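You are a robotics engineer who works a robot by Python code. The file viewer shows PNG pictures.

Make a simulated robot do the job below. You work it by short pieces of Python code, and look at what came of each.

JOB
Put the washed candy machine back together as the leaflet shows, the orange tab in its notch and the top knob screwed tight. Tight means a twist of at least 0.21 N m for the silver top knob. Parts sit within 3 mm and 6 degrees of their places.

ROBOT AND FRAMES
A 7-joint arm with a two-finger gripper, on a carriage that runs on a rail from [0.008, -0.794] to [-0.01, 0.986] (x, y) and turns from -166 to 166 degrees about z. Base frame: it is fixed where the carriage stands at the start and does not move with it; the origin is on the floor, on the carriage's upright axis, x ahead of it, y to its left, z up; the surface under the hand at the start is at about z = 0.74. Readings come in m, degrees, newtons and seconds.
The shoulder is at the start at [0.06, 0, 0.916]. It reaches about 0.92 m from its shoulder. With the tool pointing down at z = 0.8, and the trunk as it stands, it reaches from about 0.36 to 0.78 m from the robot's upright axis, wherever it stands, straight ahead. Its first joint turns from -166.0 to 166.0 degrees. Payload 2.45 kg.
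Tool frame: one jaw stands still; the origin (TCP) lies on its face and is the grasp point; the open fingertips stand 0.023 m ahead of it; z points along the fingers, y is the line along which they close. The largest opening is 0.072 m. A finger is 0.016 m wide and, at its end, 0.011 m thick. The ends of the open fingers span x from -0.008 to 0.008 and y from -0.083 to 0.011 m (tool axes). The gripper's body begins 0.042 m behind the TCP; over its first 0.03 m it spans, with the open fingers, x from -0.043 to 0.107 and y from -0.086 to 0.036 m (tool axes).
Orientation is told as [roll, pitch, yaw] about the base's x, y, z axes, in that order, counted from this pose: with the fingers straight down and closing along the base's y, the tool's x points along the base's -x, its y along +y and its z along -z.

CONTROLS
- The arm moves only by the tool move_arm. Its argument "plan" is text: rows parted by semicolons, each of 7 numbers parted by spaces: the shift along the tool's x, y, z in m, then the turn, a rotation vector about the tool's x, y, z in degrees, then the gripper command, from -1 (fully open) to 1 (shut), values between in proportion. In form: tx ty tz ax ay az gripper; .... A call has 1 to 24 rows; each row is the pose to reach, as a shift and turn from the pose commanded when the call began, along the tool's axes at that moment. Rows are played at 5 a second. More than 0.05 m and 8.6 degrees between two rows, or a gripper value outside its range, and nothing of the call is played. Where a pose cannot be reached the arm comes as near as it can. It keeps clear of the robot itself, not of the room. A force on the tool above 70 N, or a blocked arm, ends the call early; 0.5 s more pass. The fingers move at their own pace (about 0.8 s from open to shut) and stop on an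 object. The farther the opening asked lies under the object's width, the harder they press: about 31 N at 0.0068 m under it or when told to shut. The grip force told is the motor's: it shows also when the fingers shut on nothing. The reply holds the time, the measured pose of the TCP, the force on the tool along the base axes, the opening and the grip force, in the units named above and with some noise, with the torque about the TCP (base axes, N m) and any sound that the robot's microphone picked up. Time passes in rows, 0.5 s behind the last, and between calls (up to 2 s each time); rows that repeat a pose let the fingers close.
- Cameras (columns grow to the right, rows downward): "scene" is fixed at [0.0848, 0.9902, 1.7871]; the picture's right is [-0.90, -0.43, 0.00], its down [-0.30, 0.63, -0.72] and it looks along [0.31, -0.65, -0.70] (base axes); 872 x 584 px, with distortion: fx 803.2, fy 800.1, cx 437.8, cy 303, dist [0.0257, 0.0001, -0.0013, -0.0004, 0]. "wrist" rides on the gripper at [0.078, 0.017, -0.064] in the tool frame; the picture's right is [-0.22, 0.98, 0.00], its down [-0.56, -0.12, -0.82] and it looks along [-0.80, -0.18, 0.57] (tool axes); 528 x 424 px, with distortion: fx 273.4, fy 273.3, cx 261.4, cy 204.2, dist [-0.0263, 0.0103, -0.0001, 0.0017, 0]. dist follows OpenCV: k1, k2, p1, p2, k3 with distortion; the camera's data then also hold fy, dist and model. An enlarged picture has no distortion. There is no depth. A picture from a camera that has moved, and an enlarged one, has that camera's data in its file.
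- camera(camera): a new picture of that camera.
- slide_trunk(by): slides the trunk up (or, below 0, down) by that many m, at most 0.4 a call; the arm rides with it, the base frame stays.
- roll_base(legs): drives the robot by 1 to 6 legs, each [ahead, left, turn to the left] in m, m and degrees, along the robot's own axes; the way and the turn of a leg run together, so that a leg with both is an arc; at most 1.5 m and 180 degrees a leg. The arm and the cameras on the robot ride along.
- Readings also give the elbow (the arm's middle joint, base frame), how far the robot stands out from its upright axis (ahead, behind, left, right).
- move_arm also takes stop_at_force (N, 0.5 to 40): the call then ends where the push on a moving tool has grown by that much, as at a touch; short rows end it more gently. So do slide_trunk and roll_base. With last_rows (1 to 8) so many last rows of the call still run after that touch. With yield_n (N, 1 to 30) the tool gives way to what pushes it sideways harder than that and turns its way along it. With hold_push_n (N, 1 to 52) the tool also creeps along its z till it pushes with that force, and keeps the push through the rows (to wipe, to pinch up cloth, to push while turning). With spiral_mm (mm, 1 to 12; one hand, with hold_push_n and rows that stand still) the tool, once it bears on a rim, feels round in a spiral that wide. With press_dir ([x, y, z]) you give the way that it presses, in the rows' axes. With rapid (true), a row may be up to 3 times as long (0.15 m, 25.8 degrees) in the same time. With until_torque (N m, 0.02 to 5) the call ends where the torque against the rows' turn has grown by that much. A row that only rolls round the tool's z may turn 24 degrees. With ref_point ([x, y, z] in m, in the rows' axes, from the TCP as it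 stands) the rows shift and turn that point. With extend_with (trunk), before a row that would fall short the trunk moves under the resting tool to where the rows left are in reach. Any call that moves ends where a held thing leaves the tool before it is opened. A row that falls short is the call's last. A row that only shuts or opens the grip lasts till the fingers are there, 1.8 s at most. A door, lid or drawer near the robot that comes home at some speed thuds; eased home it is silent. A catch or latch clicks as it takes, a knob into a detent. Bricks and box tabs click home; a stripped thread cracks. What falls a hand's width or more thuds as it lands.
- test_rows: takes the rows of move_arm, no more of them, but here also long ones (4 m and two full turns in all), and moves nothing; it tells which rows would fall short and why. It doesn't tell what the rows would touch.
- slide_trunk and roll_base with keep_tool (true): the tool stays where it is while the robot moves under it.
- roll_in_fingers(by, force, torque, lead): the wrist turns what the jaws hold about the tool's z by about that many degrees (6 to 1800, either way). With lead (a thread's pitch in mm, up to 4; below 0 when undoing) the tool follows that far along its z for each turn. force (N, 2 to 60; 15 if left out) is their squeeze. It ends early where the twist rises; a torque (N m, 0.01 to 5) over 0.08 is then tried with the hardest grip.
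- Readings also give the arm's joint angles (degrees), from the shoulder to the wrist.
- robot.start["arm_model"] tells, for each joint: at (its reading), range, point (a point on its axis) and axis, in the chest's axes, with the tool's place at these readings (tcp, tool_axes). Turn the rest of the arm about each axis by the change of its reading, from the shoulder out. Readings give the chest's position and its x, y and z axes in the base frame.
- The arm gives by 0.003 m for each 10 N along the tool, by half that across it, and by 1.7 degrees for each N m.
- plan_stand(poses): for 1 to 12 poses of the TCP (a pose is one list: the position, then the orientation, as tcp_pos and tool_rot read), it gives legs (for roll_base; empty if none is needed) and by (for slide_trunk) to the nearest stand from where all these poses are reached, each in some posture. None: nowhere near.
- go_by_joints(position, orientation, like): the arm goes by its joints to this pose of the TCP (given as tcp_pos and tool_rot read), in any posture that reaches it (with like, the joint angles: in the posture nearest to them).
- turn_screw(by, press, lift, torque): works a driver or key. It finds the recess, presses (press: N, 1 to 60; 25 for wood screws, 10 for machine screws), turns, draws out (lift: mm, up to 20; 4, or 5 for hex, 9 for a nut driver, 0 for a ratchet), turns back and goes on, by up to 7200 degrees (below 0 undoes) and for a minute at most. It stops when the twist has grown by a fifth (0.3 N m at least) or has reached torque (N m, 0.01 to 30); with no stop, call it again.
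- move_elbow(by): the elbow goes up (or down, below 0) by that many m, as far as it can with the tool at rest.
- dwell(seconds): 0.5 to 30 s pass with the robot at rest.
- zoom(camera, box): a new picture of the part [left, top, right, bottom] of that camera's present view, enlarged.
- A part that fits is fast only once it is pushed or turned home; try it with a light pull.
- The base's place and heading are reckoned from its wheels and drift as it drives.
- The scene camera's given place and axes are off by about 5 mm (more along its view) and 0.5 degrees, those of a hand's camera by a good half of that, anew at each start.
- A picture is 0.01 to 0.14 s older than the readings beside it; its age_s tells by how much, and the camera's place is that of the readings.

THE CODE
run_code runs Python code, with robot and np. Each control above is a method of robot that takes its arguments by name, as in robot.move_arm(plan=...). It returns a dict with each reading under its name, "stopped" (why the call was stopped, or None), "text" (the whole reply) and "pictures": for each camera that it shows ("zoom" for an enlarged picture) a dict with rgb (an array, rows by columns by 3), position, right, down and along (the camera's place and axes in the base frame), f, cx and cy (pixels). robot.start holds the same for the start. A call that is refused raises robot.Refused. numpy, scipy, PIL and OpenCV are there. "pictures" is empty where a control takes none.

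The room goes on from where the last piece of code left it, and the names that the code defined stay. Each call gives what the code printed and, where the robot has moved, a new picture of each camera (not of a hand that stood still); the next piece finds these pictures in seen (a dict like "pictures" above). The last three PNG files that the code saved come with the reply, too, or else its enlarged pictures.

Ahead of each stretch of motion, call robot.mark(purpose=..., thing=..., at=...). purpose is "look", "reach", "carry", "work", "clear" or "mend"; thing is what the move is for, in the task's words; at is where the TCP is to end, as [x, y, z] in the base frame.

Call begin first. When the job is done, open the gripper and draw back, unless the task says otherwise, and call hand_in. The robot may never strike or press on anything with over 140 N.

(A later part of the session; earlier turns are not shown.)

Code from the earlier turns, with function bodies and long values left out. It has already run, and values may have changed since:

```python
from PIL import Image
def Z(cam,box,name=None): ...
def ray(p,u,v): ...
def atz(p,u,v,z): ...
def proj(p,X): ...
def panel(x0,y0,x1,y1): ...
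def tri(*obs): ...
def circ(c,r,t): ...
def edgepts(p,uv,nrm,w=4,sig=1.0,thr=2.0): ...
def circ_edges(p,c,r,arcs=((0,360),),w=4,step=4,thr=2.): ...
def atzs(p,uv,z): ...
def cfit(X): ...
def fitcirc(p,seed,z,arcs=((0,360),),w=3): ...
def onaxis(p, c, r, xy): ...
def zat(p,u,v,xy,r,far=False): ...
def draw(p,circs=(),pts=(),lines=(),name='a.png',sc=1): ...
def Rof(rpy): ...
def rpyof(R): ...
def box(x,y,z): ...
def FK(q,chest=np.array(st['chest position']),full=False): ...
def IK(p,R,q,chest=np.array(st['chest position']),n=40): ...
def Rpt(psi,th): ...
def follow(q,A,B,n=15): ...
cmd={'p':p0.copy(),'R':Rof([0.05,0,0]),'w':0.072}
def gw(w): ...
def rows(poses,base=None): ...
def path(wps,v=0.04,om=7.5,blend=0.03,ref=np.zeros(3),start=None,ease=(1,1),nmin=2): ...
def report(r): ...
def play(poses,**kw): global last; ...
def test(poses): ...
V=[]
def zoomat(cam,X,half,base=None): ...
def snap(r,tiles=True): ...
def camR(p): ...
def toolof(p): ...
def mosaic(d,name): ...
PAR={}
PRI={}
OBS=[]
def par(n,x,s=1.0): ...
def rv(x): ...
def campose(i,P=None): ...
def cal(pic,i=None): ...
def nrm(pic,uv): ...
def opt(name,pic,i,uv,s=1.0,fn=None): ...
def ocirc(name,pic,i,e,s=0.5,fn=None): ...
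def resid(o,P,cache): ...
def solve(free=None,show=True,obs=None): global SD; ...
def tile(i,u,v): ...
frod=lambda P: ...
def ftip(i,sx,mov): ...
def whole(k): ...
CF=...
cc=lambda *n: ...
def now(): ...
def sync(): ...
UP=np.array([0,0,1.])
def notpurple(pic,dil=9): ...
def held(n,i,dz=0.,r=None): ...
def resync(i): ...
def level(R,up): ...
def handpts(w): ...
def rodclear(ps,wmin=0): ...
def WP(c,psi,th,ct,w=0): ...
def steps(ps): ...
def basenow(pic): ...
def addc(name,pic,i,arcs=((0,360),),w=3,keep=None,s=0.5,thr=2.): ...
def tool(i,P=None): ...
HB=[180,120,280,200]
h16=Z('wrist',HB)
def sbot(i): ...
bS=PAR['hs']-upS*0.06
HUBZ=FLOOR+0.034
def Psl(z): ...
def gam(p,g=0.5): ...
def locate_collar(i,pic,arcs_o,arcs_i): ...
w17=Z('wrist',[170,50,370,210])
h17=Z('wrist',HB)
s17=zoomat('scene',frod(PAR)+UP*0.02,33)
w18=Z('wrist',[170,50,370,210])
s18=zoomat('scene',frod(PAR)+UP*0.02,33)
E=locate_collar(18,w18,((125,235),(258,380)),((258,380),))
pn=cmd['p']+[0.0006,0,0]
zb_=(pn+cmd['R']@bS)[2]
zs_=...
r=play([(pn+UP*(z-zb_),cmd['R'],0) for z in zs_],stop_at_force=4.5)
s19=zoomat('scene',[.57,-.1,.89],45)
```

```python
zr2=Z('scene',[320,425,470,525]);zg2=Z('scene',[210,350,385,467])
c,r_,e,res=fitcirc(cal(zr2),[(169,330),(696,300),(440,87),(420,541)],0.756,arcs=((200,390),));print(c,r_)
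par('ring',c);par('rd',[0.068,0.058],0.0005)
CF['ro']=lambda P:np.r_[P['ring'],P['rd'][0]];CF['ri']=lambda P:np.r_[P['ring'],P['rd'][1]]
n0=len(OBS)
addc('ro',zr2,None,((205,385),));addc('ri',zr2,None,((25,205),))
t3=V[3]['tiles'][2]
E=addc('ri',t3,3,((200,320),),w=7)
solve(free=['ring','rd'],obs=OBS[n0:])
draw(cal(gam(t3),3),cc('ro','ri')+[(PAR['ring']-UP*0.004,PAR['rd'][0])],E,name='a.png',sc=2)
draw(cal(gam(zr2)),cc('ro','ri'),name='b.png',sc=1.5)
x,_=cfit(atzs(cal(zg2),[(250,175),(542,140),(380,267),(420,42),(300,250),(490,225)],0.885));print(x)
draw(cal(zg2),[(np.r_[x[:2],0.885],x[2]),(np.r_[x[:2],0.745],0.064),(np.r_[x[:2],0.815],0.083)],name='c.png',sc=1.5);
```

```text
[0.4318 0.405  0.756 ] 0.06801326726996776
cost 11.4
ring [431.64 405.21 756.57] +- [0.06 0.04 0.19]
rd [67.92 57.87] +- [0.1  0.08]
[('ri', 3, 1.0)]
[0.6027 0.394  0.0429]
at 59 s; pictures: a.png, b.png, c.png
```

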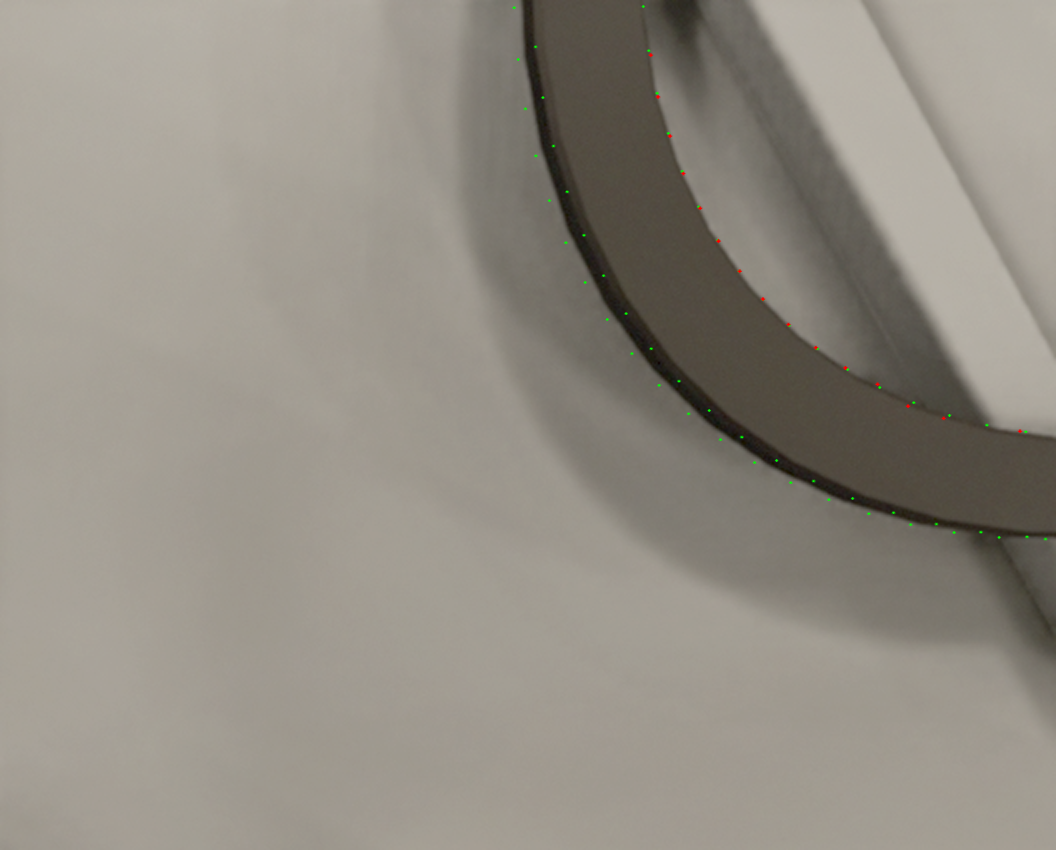

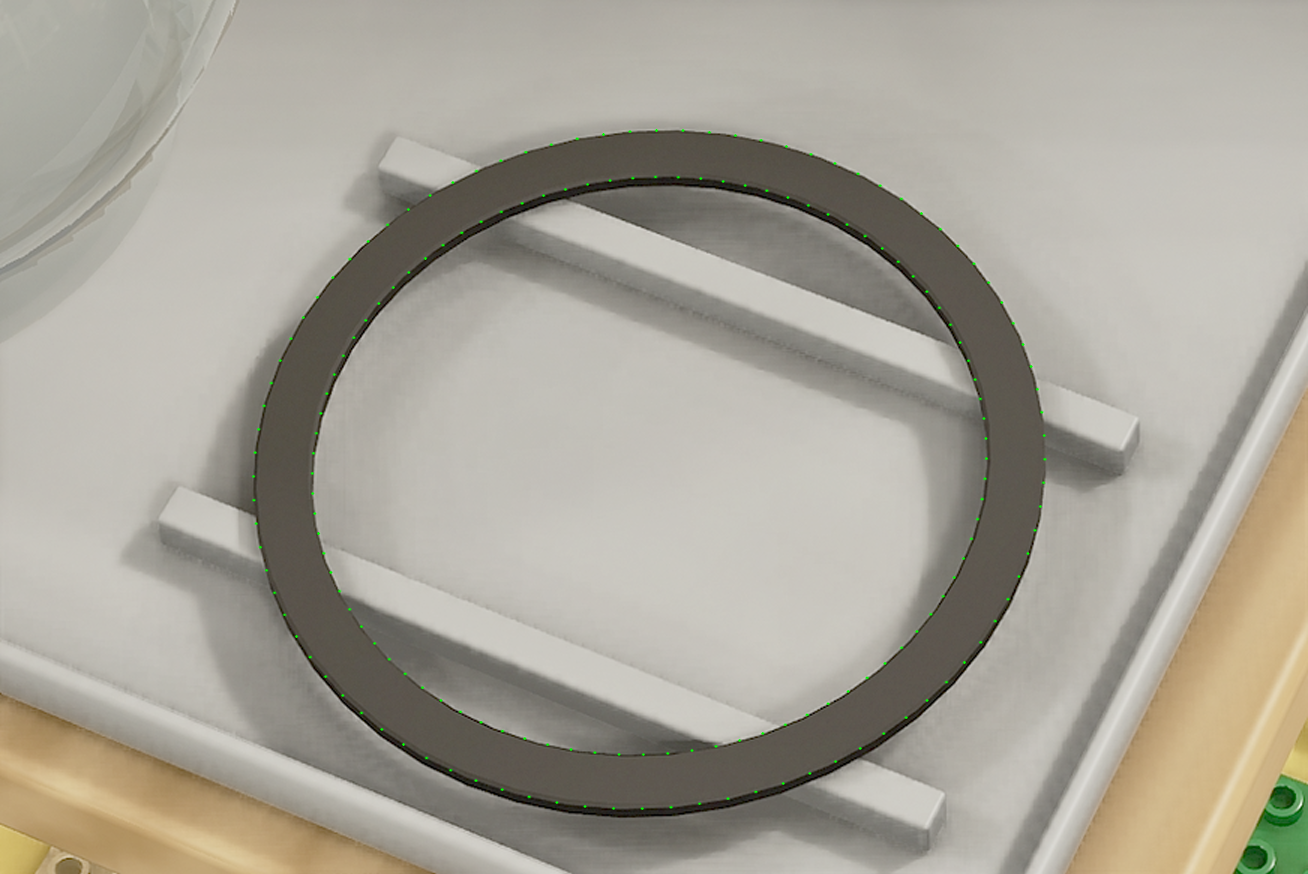

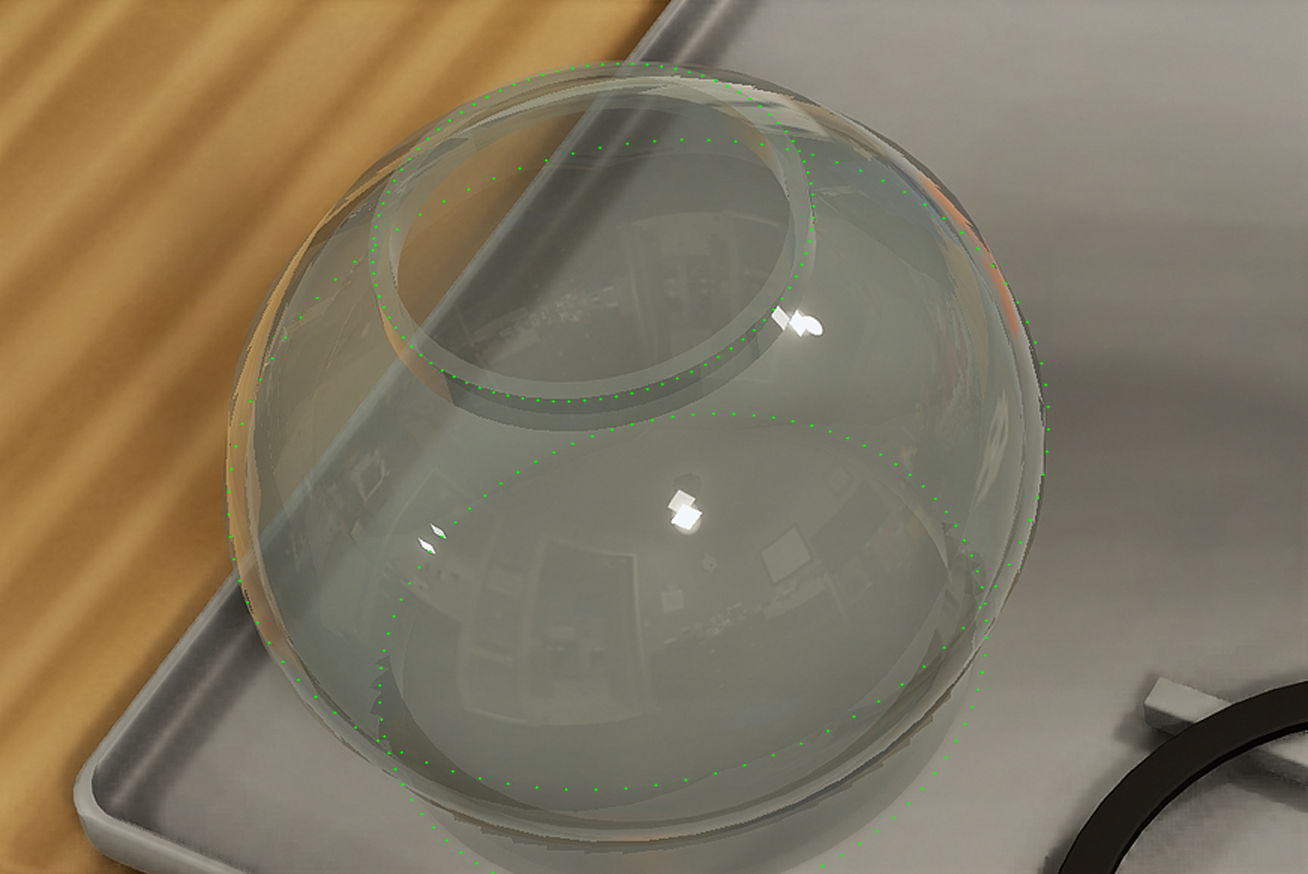

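```python
b1=atz(cal(zr2),397/1.5,137/1.5,0.7535);b2=atz(cal(zr2),1139/1.5,418/1.5,0.7535);print(b1,b2)
u=(b1-b2)/np.linalg.norm(b1-b2);nb=np.array([-u[1],u[0],0]);print('bar edge from centre',(PAR['ring']-b2)@nb,np.degrees(np.arctan2(nb[1],nb[0])))
psiR=90+np.degrees(np.arctan2(nb[1],nb[0]));Rr1=Rpt(psiR,0)
gR=np.array([0,0.0575,0.023-0.004])
GR=PAR['ring']-Rr1@gR
GC=np.array([0.6027,0.394,0.815])
def globeclear(ps): return np.round(np.array([np.linalg.norm(p+handpts(w)@R.T-GC,axis=1).min()-0.084 for p,R,w in ps])*1e3)
pc,Rc=cmd['p'].copy(),cmd['R'].copy()
pa=pc+Rc[:,1]*0.003+UP*0.001
ps0=[(pc,Rc,0.024),(pa,Rc,0.026)]
ps=path([(pa+[0.006,0.045,0.012],Rpt(255,34),0.026),(GR+Rr1[:,1]*0.002+UP*0.085+[0.005,-0.03,0],Rr1,0.024),(GR+Rr1[:,1]*0.002+UP*0.022,Rr1,0.022)],start=(pa,Rc,0.026),v=0.04,blend=0.025)
print(steps(ps0+ps),rodclear(ps0+ps),globeclear(ps+[(GR,Rr1,0.02)]));test(ps0+ps+[(GR,Rr1,0.03)])
assert rodclear(ps).min()>5 and (PAR['ring']-b2)@nb<0.043
robot.mark(purpose='clear',thing='silver sleeve',at=list(pa))
r=play(ps0)
robot.mark(purpose='reach',thing='black ring',at=list(GR))
r=play(ps);d=snap(r);tool(20)
w20=Z('wrist',[180,0,480,241]);s20=zoomat('scene',GR+[0,0.02,-0.01],36)
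tipbox=lambda i,w:[tool(i)[0]+l@tool(i)[1].T for l in box((-.0076,.0076),(0,.011),(0.0233,.0233))[:1]+box((-.0076,.0076),(-w-.011,-w),(0.0233,.0233))[:1]]
draw(cal(gam(w20,.7),20),cc('ro','ri'),name='a.png',sc=2);draw(cal(gam(s20,.7)),cc('ro','ri'),lines=tipbox(20,0.023),name='b.png',sc=1.5);
```

```text
[0.504  0.3629 0.7535] [0.3589 0.3616 0.7535]
bar edge from centre 0.04296221371682138 90.54292329222044
(18, np.float64(0.0354707067711527), np.float64(7.224988895345919)) [  4.   7.   8.  25.  51.  79. 103. 122. 147. 175. 206. 240. 274. 305. 337. 360. 372. 378.] [327. 309. 284. 258. 231. 203. 177. 152. 130. 110.  94.  82.  75.  61.  51.  47.  45.]
every row is in reach
t 59.8 stop None | tcp [0.5621, -0.0914, 0.9341] [-0.1, 34.7, 77.7] | F [0.7, -0.8, -0.5] T [0.03, 0.02, -0.02] | w 0.0241 0.0 | q [8.8, 31.6, 14.4, 95.7, -67.9, 84.8, -77.1]
    {"joints allow a turn about the tool's z of": [260.0, -90.0]}
    meas-cmd mm [-0.17 -1.34  0.8 ] deg [0. 0. 0.]
t 63.5 stop None | tcp [0.4314, 0.349, 0.797] [0.0, 0.2, 0.6] | F [-0.2, -1.0, 0.2] T [0.0, -0.01, 0.02] | w 0.0214 0.1 | q [-31.6, 39.4, 16.6, 103.9, -28.2, 45.7, 44.8]
    {"joints allow a turn about the tool's z of": [260.0, -240.0]}
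    meas-cmd mm [-0.77 -0.71 -0.57] deg [-0.    0.2   0.06]
view 20 cam in tool [ 0.0788  0.018  -0.0637] in cmd [ 0.0794  0.0172 -0.0634]
at 63 s; pictures: scene, wrist, a.png, b.png
```

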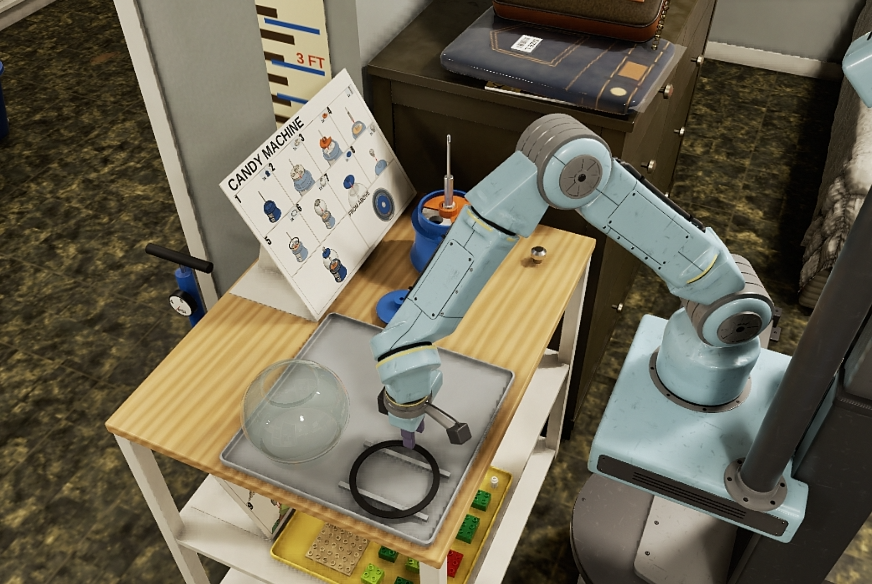

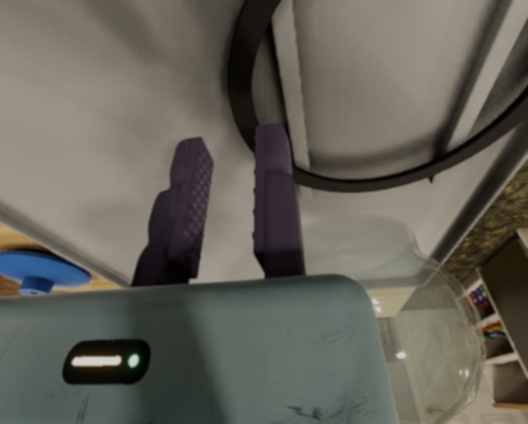

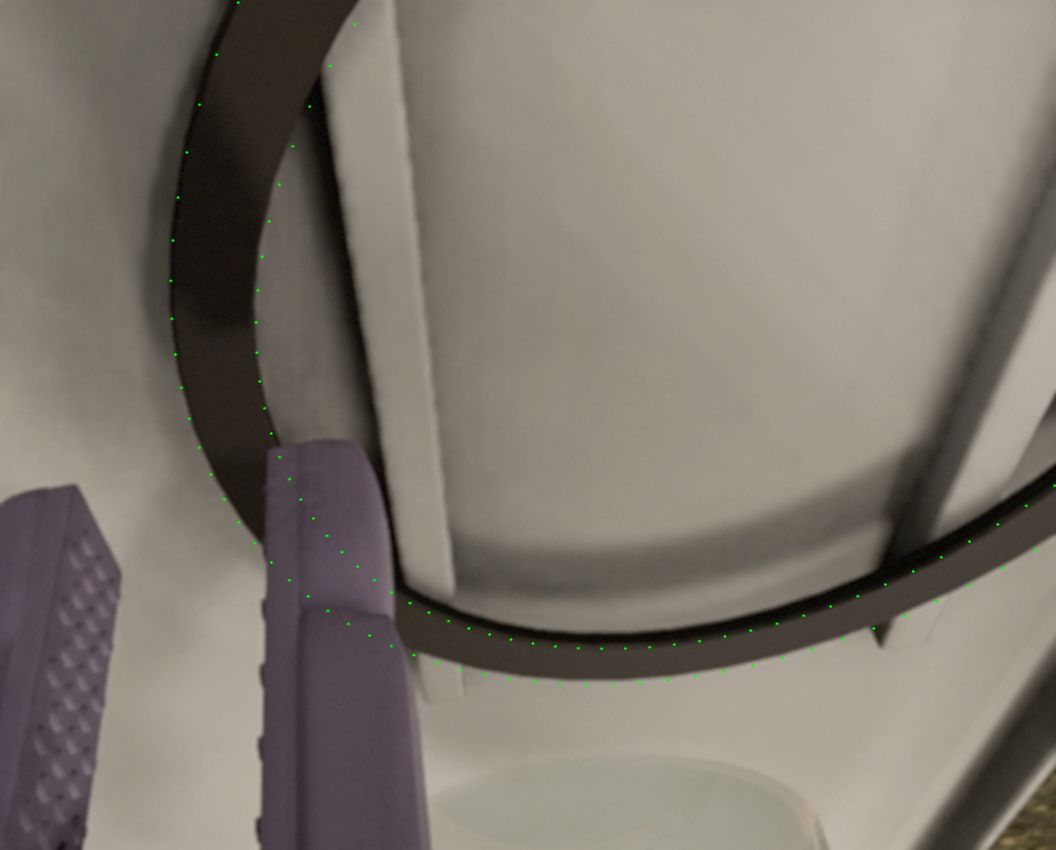

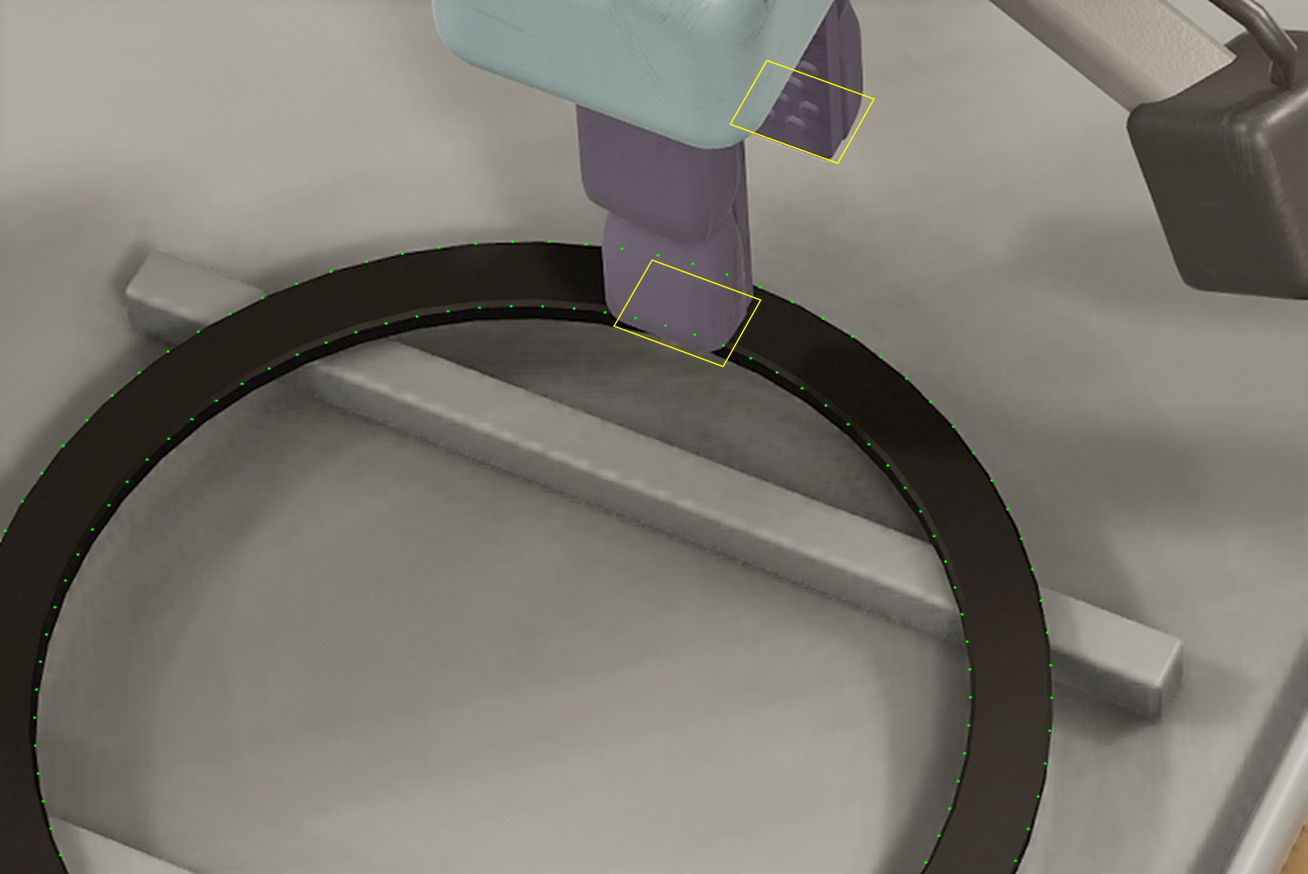

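```python
def loosen(i): tool(i);PRI['v%d'%i]=(np.zeros(6),np.array([1.2e-3]*3+[1e-3]*3))
loosen(20);n1=len(OBS)
k=notpurple(w20,5)
E=addc('ro',w20,20,((262,400),),w=5,keep=k)+addc('ri',w20,20,((225,252),),w=7,keep=k)
opt('tipS',s20,None,(831/1.5-.17,158/1.5-.17),1.5,ftip(20,1,1));opt('tipS',s20,None,(753/1.5-.17,296/1.5-.17),2,ftip(20,1,0))
solve(free=['ring','rd','v20','v3'],show=['ring','rd','v20']);resync(20)
g20=Z('wrist',[290,200,528,391],'c.png')
GR=PAR['ring']-Rr1@np.array([0,0.0575,0.023-0.0048])
r=play(path([(GR+Rr1[:,1]*0.0014,Rr1,0.017)],v=0.016));d=snap(r,False);loosen(21)
w21=Z('wrist',[180,0,528,280]);s21=zoomat('scene',GR+[0,0.02,-0.01],36)
n1=len(OBS);k=notpurple(w21,5)
E=addc('ro',w21,21,((262,400),),w=6,keep=k)+addc('ri',w21,21,((200,252),),w=8,keep=k)
solve(free=['v21'],obs=OBS[n1:]);print((tool(21)[0]-GR)*1e3)
draw(cal(gam(w21,.7),21),cc('ro','ri'),E,name='a.png',sc=2);draw(cal(gam(s21,.7)),cc('ro','ri'),lines=tipbox(21,0.018),name='b.png',sc=1.5);
```

```text
cost 160.0
ring [431.58 405.24 756.72] +- [0.08 0.11 0.22]
rd [67.86 57.91] +- [0.08 0.06]
v20 [ 0.87 -0.02  0.24 -0.37 -0.14 -0.25] +- [0.23 0.16 0.3  0.98 0.98 0.98]
[('rodtop', None, 1.0), ('knob', 1, 1.3), ('tab', 1, 1.0), ('tipm', 1, 1.2), ('tipS', None, 1.5), ('tipS', None, 1.2), ('tab', 3, 1.1), ('whub', None, 1.3), ('hub5', None, 2.0), ('rodtop', 7, 2.0), ('fl', 12, 1.7), ('knob', 16, 1.6), ('ri', 20, 1.2), ('tipS', None, 1.0)]
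t 64.5 stop None | tcp [0.4292, 0.3492, 0.7756] [0.2, -0.1, 0.6] | F [0.3, 0.2, 0.4] T [0.0, -0.02, -0.01] | w 0.0184 0.0 | q [-32.4, 41.3, 15.5, 104.8, -28.2, 41.7, 46.9]
    {"joints allow a turn about the tool's z of": [260.0, -240.0]}
    meas-cmd mm [-2.91  0.06  0.68] deg [ 0.2  -0.1   0.06]
view 21 cam in tool [ 0.0772  0.0184 -0.0635] in cmd [ 0.0802  0.0182 -0.0641]
cost 3.6
v21 [ 0.75 -0.75  0.22 -0.27 -0.06 -0.03] +- [0.22 0.12 0.22 0.97 0.98 1.  ]
[]
[-1.3095  1.5946  0.0888]
at 65 s; pictures: scene, wrist, c.png, a.png, b.png
```

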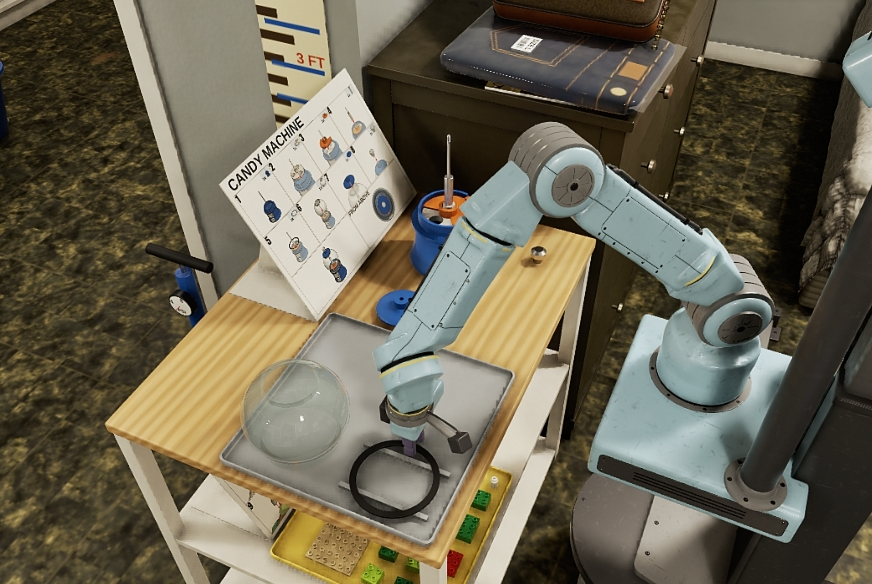

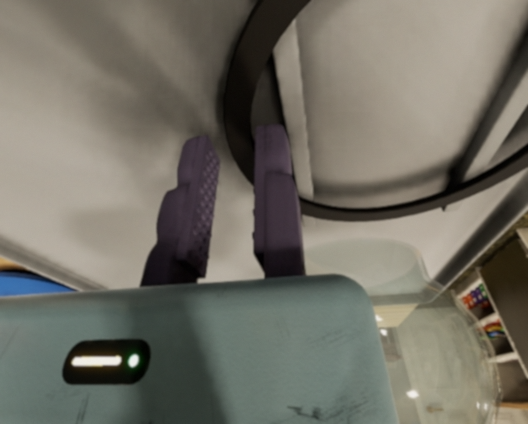

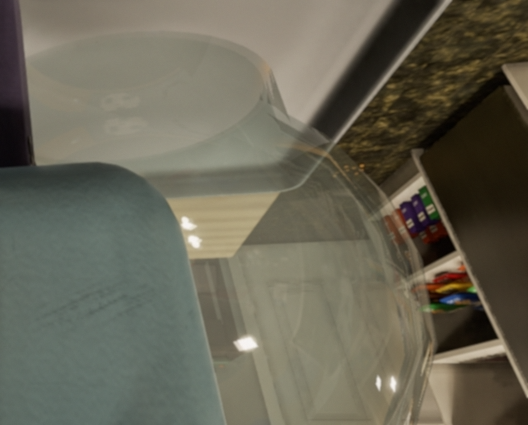

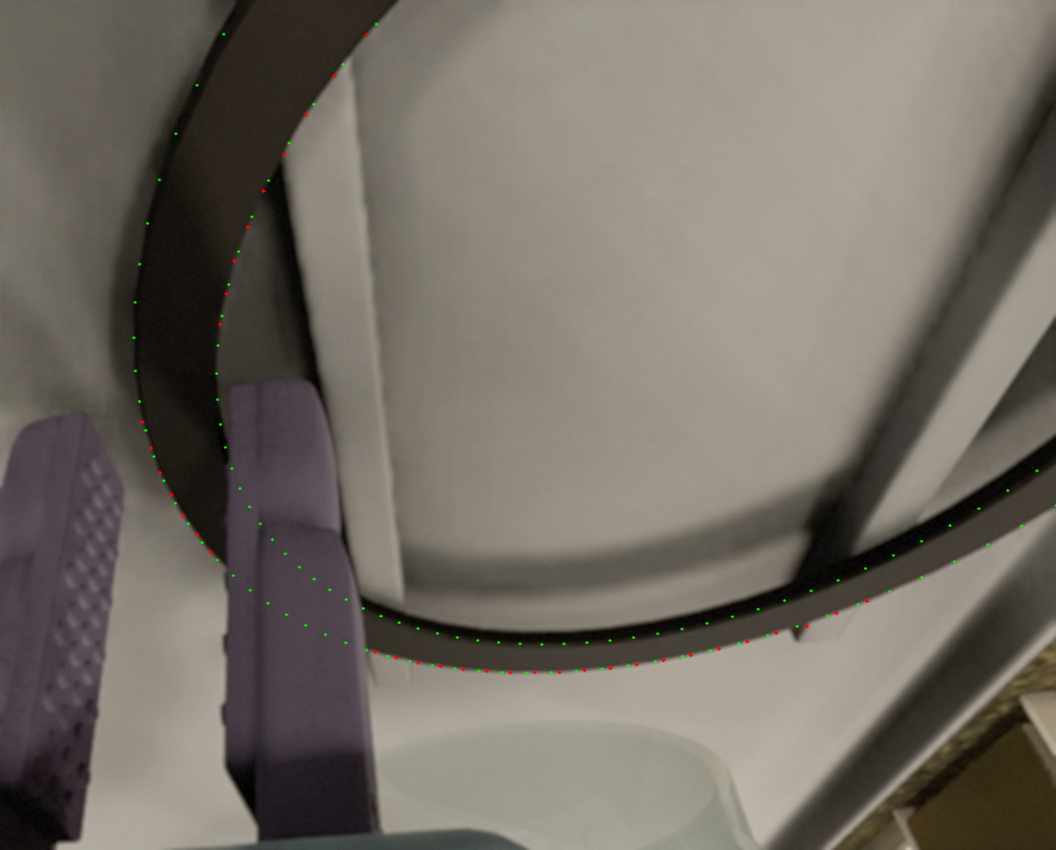

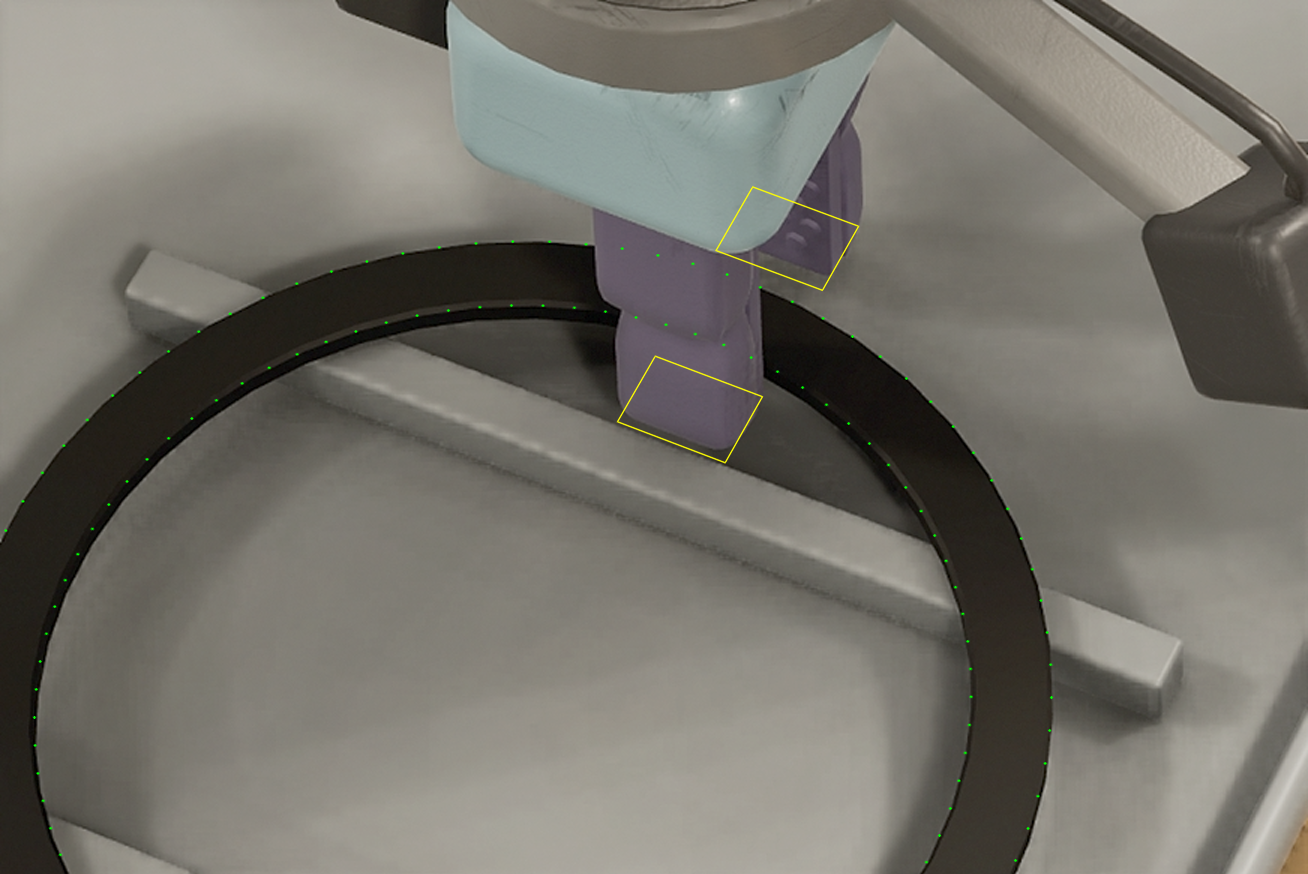

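```python
resync(21)
gp=GR+[-0.0003,0.0002,0]
r=play([(gp,Rr1,0.014),(gp,Rr1,0.0)])
w21b=Z('wrist',[180,0,528,280])
assert 0.006<r['width']<0.012
robot.mark(purpose='carry',thing='black ring',at=list(PAR['base']+[0,-0.0575,0.024]))
r=play(path([(gp+UP*0.04+[0,-0.004,0],Rr1,0)],v=0.025));d=snap(r,False);loosen(22)
par('hg',[0,0.0578,0.0183,0,0],[.002,.001,.001,.1,.1])
def ringpts(i,r_,dz=0.,t=np.radians(np.arange(0,361,4.)),P=None):
    P=P or PAR;p,R=tool(i,P);h=P['hg'];Rh=rv([h[3],h[4],0])
    return p+(h[:3]+np.c_[r_*np.cos(t),r_*np.sin(t),np.full_like(t,dz)]@Rh.T)@R.T
w22=Z('wrist',[180,0,528,280]);s22=zoomat('scene',PAR['ring']+UP*0.04,50)
for pic,i,nm,sc in((w21b,22,'c.png',1),(w22,22,'a.png',2),(s22,None,'b.png',1.5)):
    c_=cal(gam(pic,.7),i);draw(c_,pts=np.vstack([proj(c_,ringpts(22,0.0679)),proj(c_,ringpts(22,0.0579))]),name=nm,sc=sc)
```

```text
t 65.2 stop None | tcp [0.4304, 0.3486, 0.7755] [0.0, 0.2, 0.6] | F [0.7, 0.7, -1.0] T [0.02, -0.02, -0.01] | w 0.0091 31.1 | q [-32.0, 41.5, 15.7, 104.4, -28.2, 42.6, 46.2]
    {"joints allow a turn about the tool's z of": [260.0, -240.0]}
    meas-cmd mm [-1.43  0.66  0.58] deg [-0.    0.2   0.06]
t 66.3 stop None | tcp [0.4312, 0.3438, 0.8161] [-0.1, 0.2, 0.6] | F [-0.7, -0.6, 0.5] T [0.01, 0.03, -0.01] | w 0.0091 30.2 | q [-29.7, 37.4, 18.3, 104.1, -29.2, 48.1, 43.9]
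    {"joints allow a turn about the tool's z of": [260.0, -240.0]}
    meas-cmd mm [-0.63 -0.14  1.18] deg [-0.1   0.2   0.06]
view 22 cam in tool [ 0.078   0.0174 -0.065 ] in cmd [ 0.0785  0.0173 -0.0664]
at 66 s; pictures: scene, wrist, c.png, a.png, b.png
```

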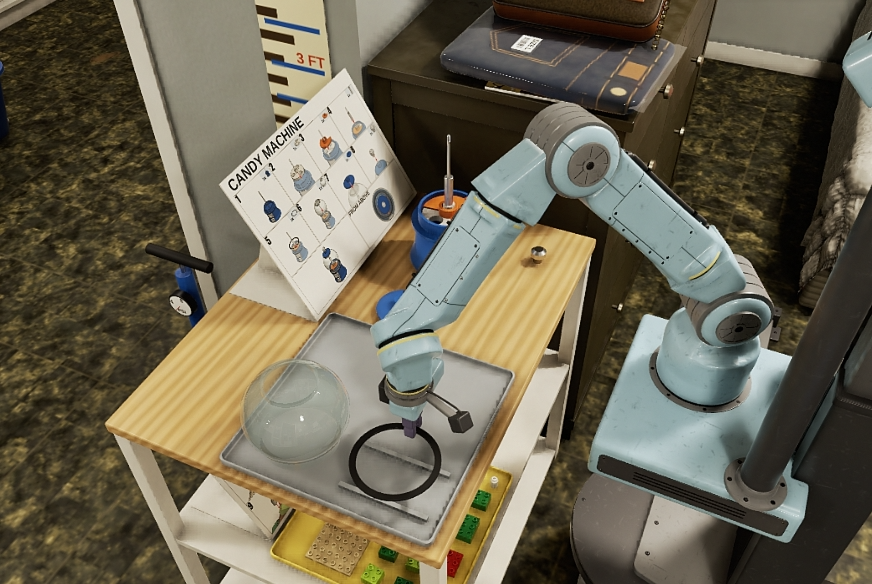

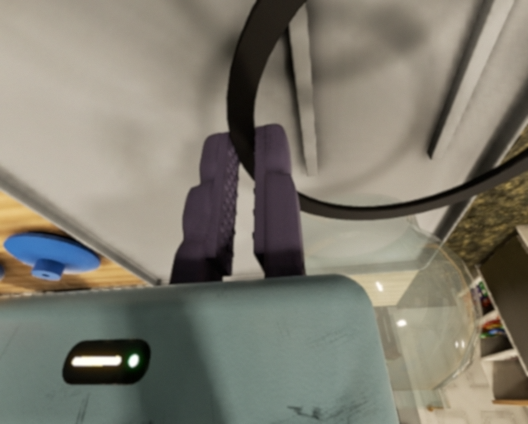

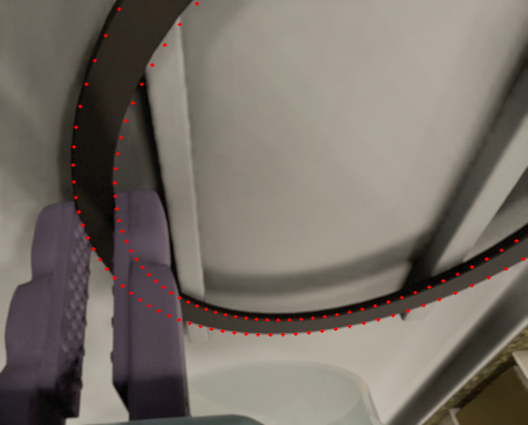

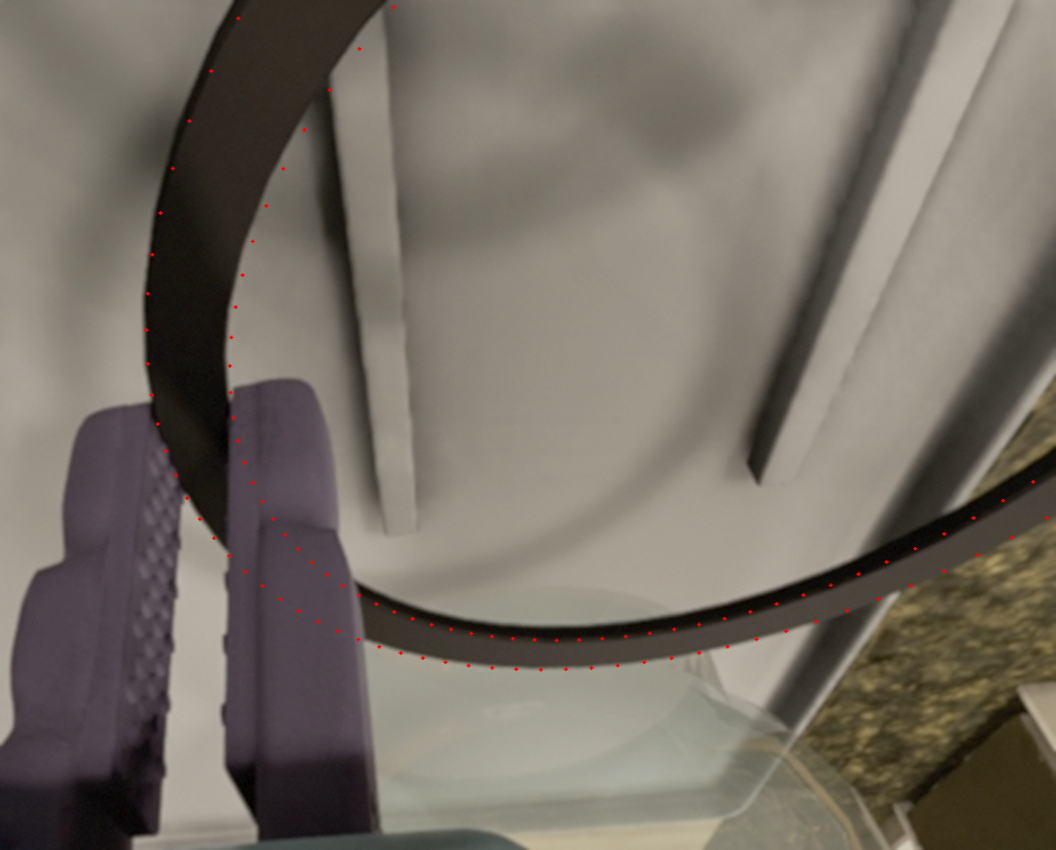

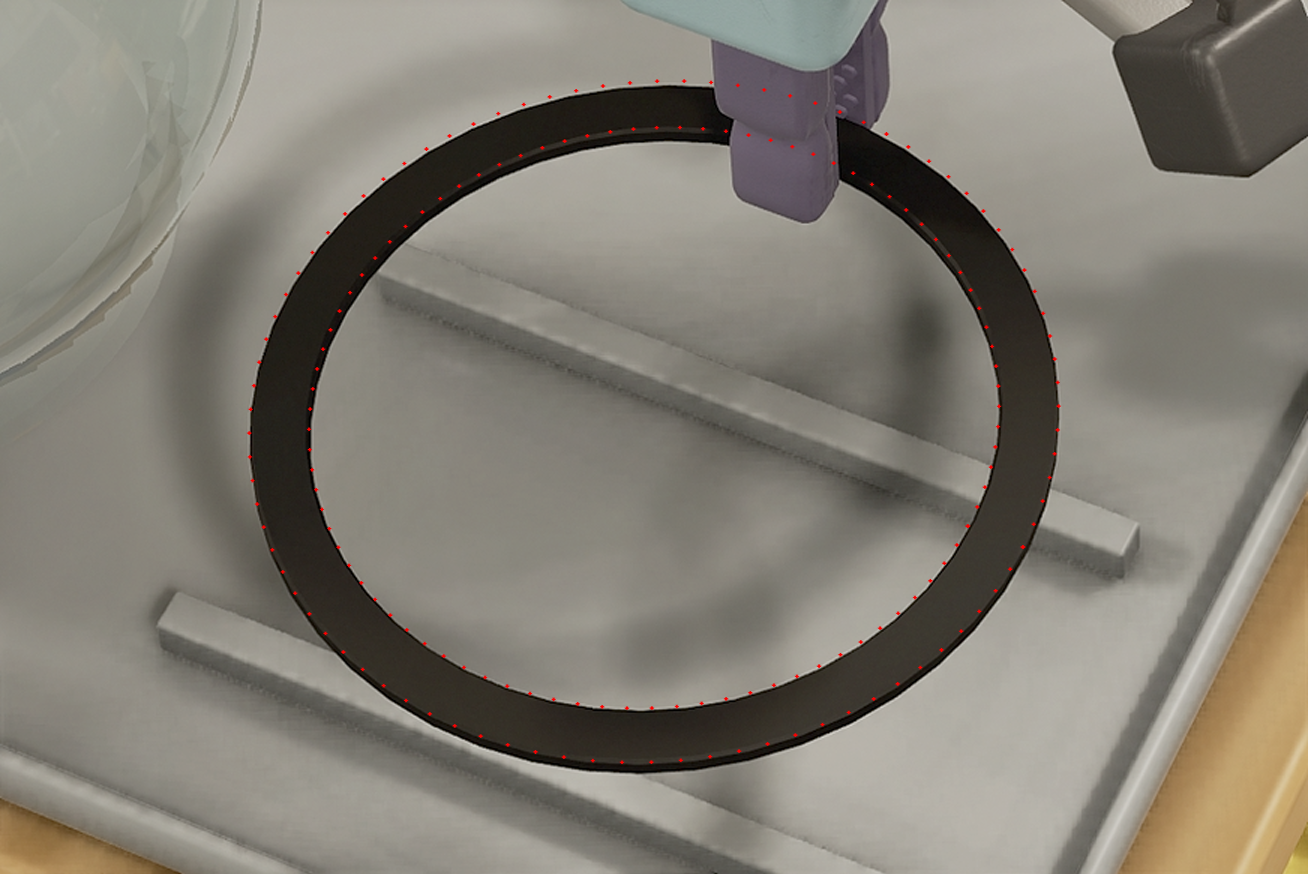

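```python
g22=Z('wrist',[290,180,528,400])
hg=PAR['hg'][:3]
Rr2=rv([-np.radians(2.5),0,0])@Rpt(180,0)
print('far side drop',(Rr2@[0,0.116,0])[2])
cR=np.r_[PAR['base'][:2],PAR['base'][2]+0.004+0.012]
PR=cR-Rr2@hg
top=np.r_[PR[:2]+[0,-0.006],1.075]
ps=path([(np.array([0.45,0.27,0.92]),Rr1,0),(np.array([0.52,0.03,1.08]),Rr1,0),(top+UP*0.008,Rr2,0),(PR+[0,-0.006,0.05],Rr2,0),(PR,Rr2,0)],v=0.036,blend=0.03)
print(steps(ps),rodclear(ps,0.01));test(ps)
def ringclear(ps):
    t=np.radians(np.arange(0,360,3.));Q=hg+np.c_[0.063*np.cos(t),0.063*np.sin(t),0*t+0.004];o=[]
    for p,R,w in ps:
        X=p+Q@R.T;o.append(np.sqrt(((X[:,:2]-PAR['base'][:2])**2).sum(1)+np.maximum(X[:,2]-PAR['rodz'][0],0)**2).min()-0.008)
    return np.round(np.array(o)*1e3)
print(ringclear(ps))
q=np.array(last['joint angles'])
for p,R,w in ps:q,e=IK(p,R,q)
_,_,ax,pt=FK(q,full=True);print(q,pt[3:],ax[4:])
```

```text
far side drop -0.005059848934378977
(25, np.float64(0.034755734242609304), np.float64(0.4478044103220742)) [365. 350. 330. 309. 285. 256. 227. 198. 170. 145. 125. 112. 106.  90.  60.  39.  35.  40.  51.  49.  34.  22.  19.   7.   3.]
every row is in reach
[441. 426. 406. 385. 361. 332. 303. 274. 245. 215. 186. 157. 130. 100.  68.  41.  30.  46.  58.  49.  49.  49.  51.  53.  55.]
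[ 22.554   32.1248   9.4361  93.7816 -26.3556  63.4469 -26.3925] [[ 0.2902 -0.0896  1.2396]
 [ 0.3941 -0.1139  1.2105]
 [ 0.5705 -0.1481  1.0829]
 [ 0.5705 -0.1511  1.013 ]] [[ 0.8003 -0.1552 -0.5792]
 [ 0.3849  0.7531 -0.5335]
 [ 0.     -0.0436 -0.999 ]]
at 66 s; pictures: scene, wrist, 302_zoom.png
```

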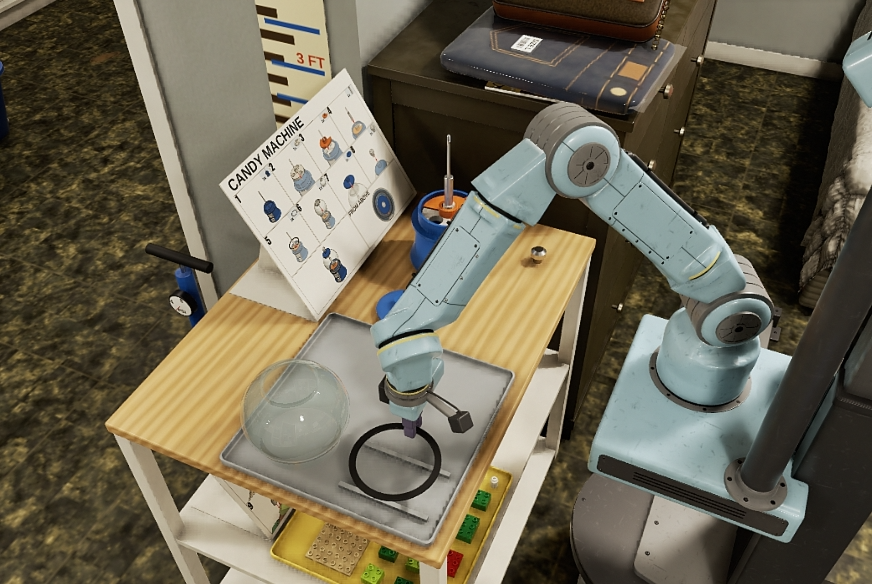

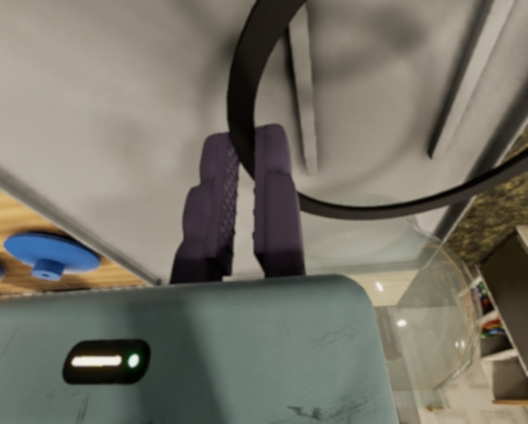

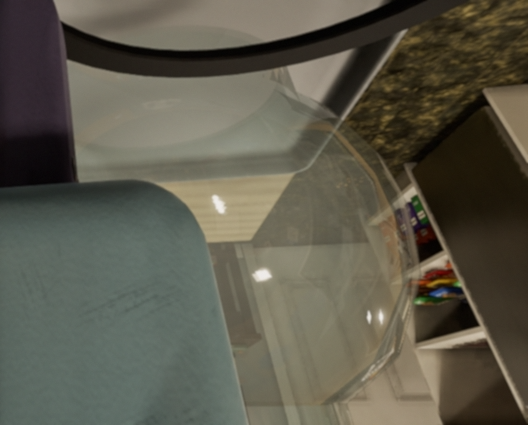

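```python
ps=path([(np.array([0.45,0.27,0.92]),Rr1,0),(np.array([0.52,0.03,1.078]),Rr1,0),(top+UP*0.005,Rr2,0),(PR+[0,-0.006,0.05],Rr2,0),(PR+[0,-0.001,0],Rr2,0)],v=0.037,blend=0.03);print(steps(ps))
r=play(ps);d=snap(r);loosen(23)
w23=Z('wrist',[180,0,528,280]);s23=zoomat('scene',PAR['base'],36);s23b=zoomat('scene',PAR['base']+UP*0.1,80)
for pic,i,nm,sc in((w23,23,'a.png',2),(s23,None,'b.png',1.5)):
    c_=cal(gam(pic,.7),i);draw(c_,cc('co'),pts=np.vstack([proj(c_,ringpts(23,0.0679)),proj(c_,ringpts(23,0.0579))]),name=nm,sc=sc)
draw(s23b,name='c.png');
```

```text
(24, np.float64(0.036131094188911694), np.float64(0.4655545269158391))
t 71.6 stop None | tcp [0.5725, -0.1556, 0.9024] [-2.4, -0.1, 0.3] | F [-0.5, -0.3, 0.0] T [-0.02, -0.01, -0.01] | w 0.0091 30.6 | q [22.0, 32.3, 8.6, 93.4, -25.6, 63.5, -27.4]
    {"joints allow a turn about the tool's z of": [320.0, -170.0]}
    meas-cmd mm [1.97 1.4  0.93] deg [ 0.1 -0.1  0.3]
view 23 cam in tool [ 0.0769  0.0166 -0.0641] in cmd [ 0.0751  0.0175 -0.065 ]
at 72 s; pictures: scene, wrist, a.png, b.png, c.png
```

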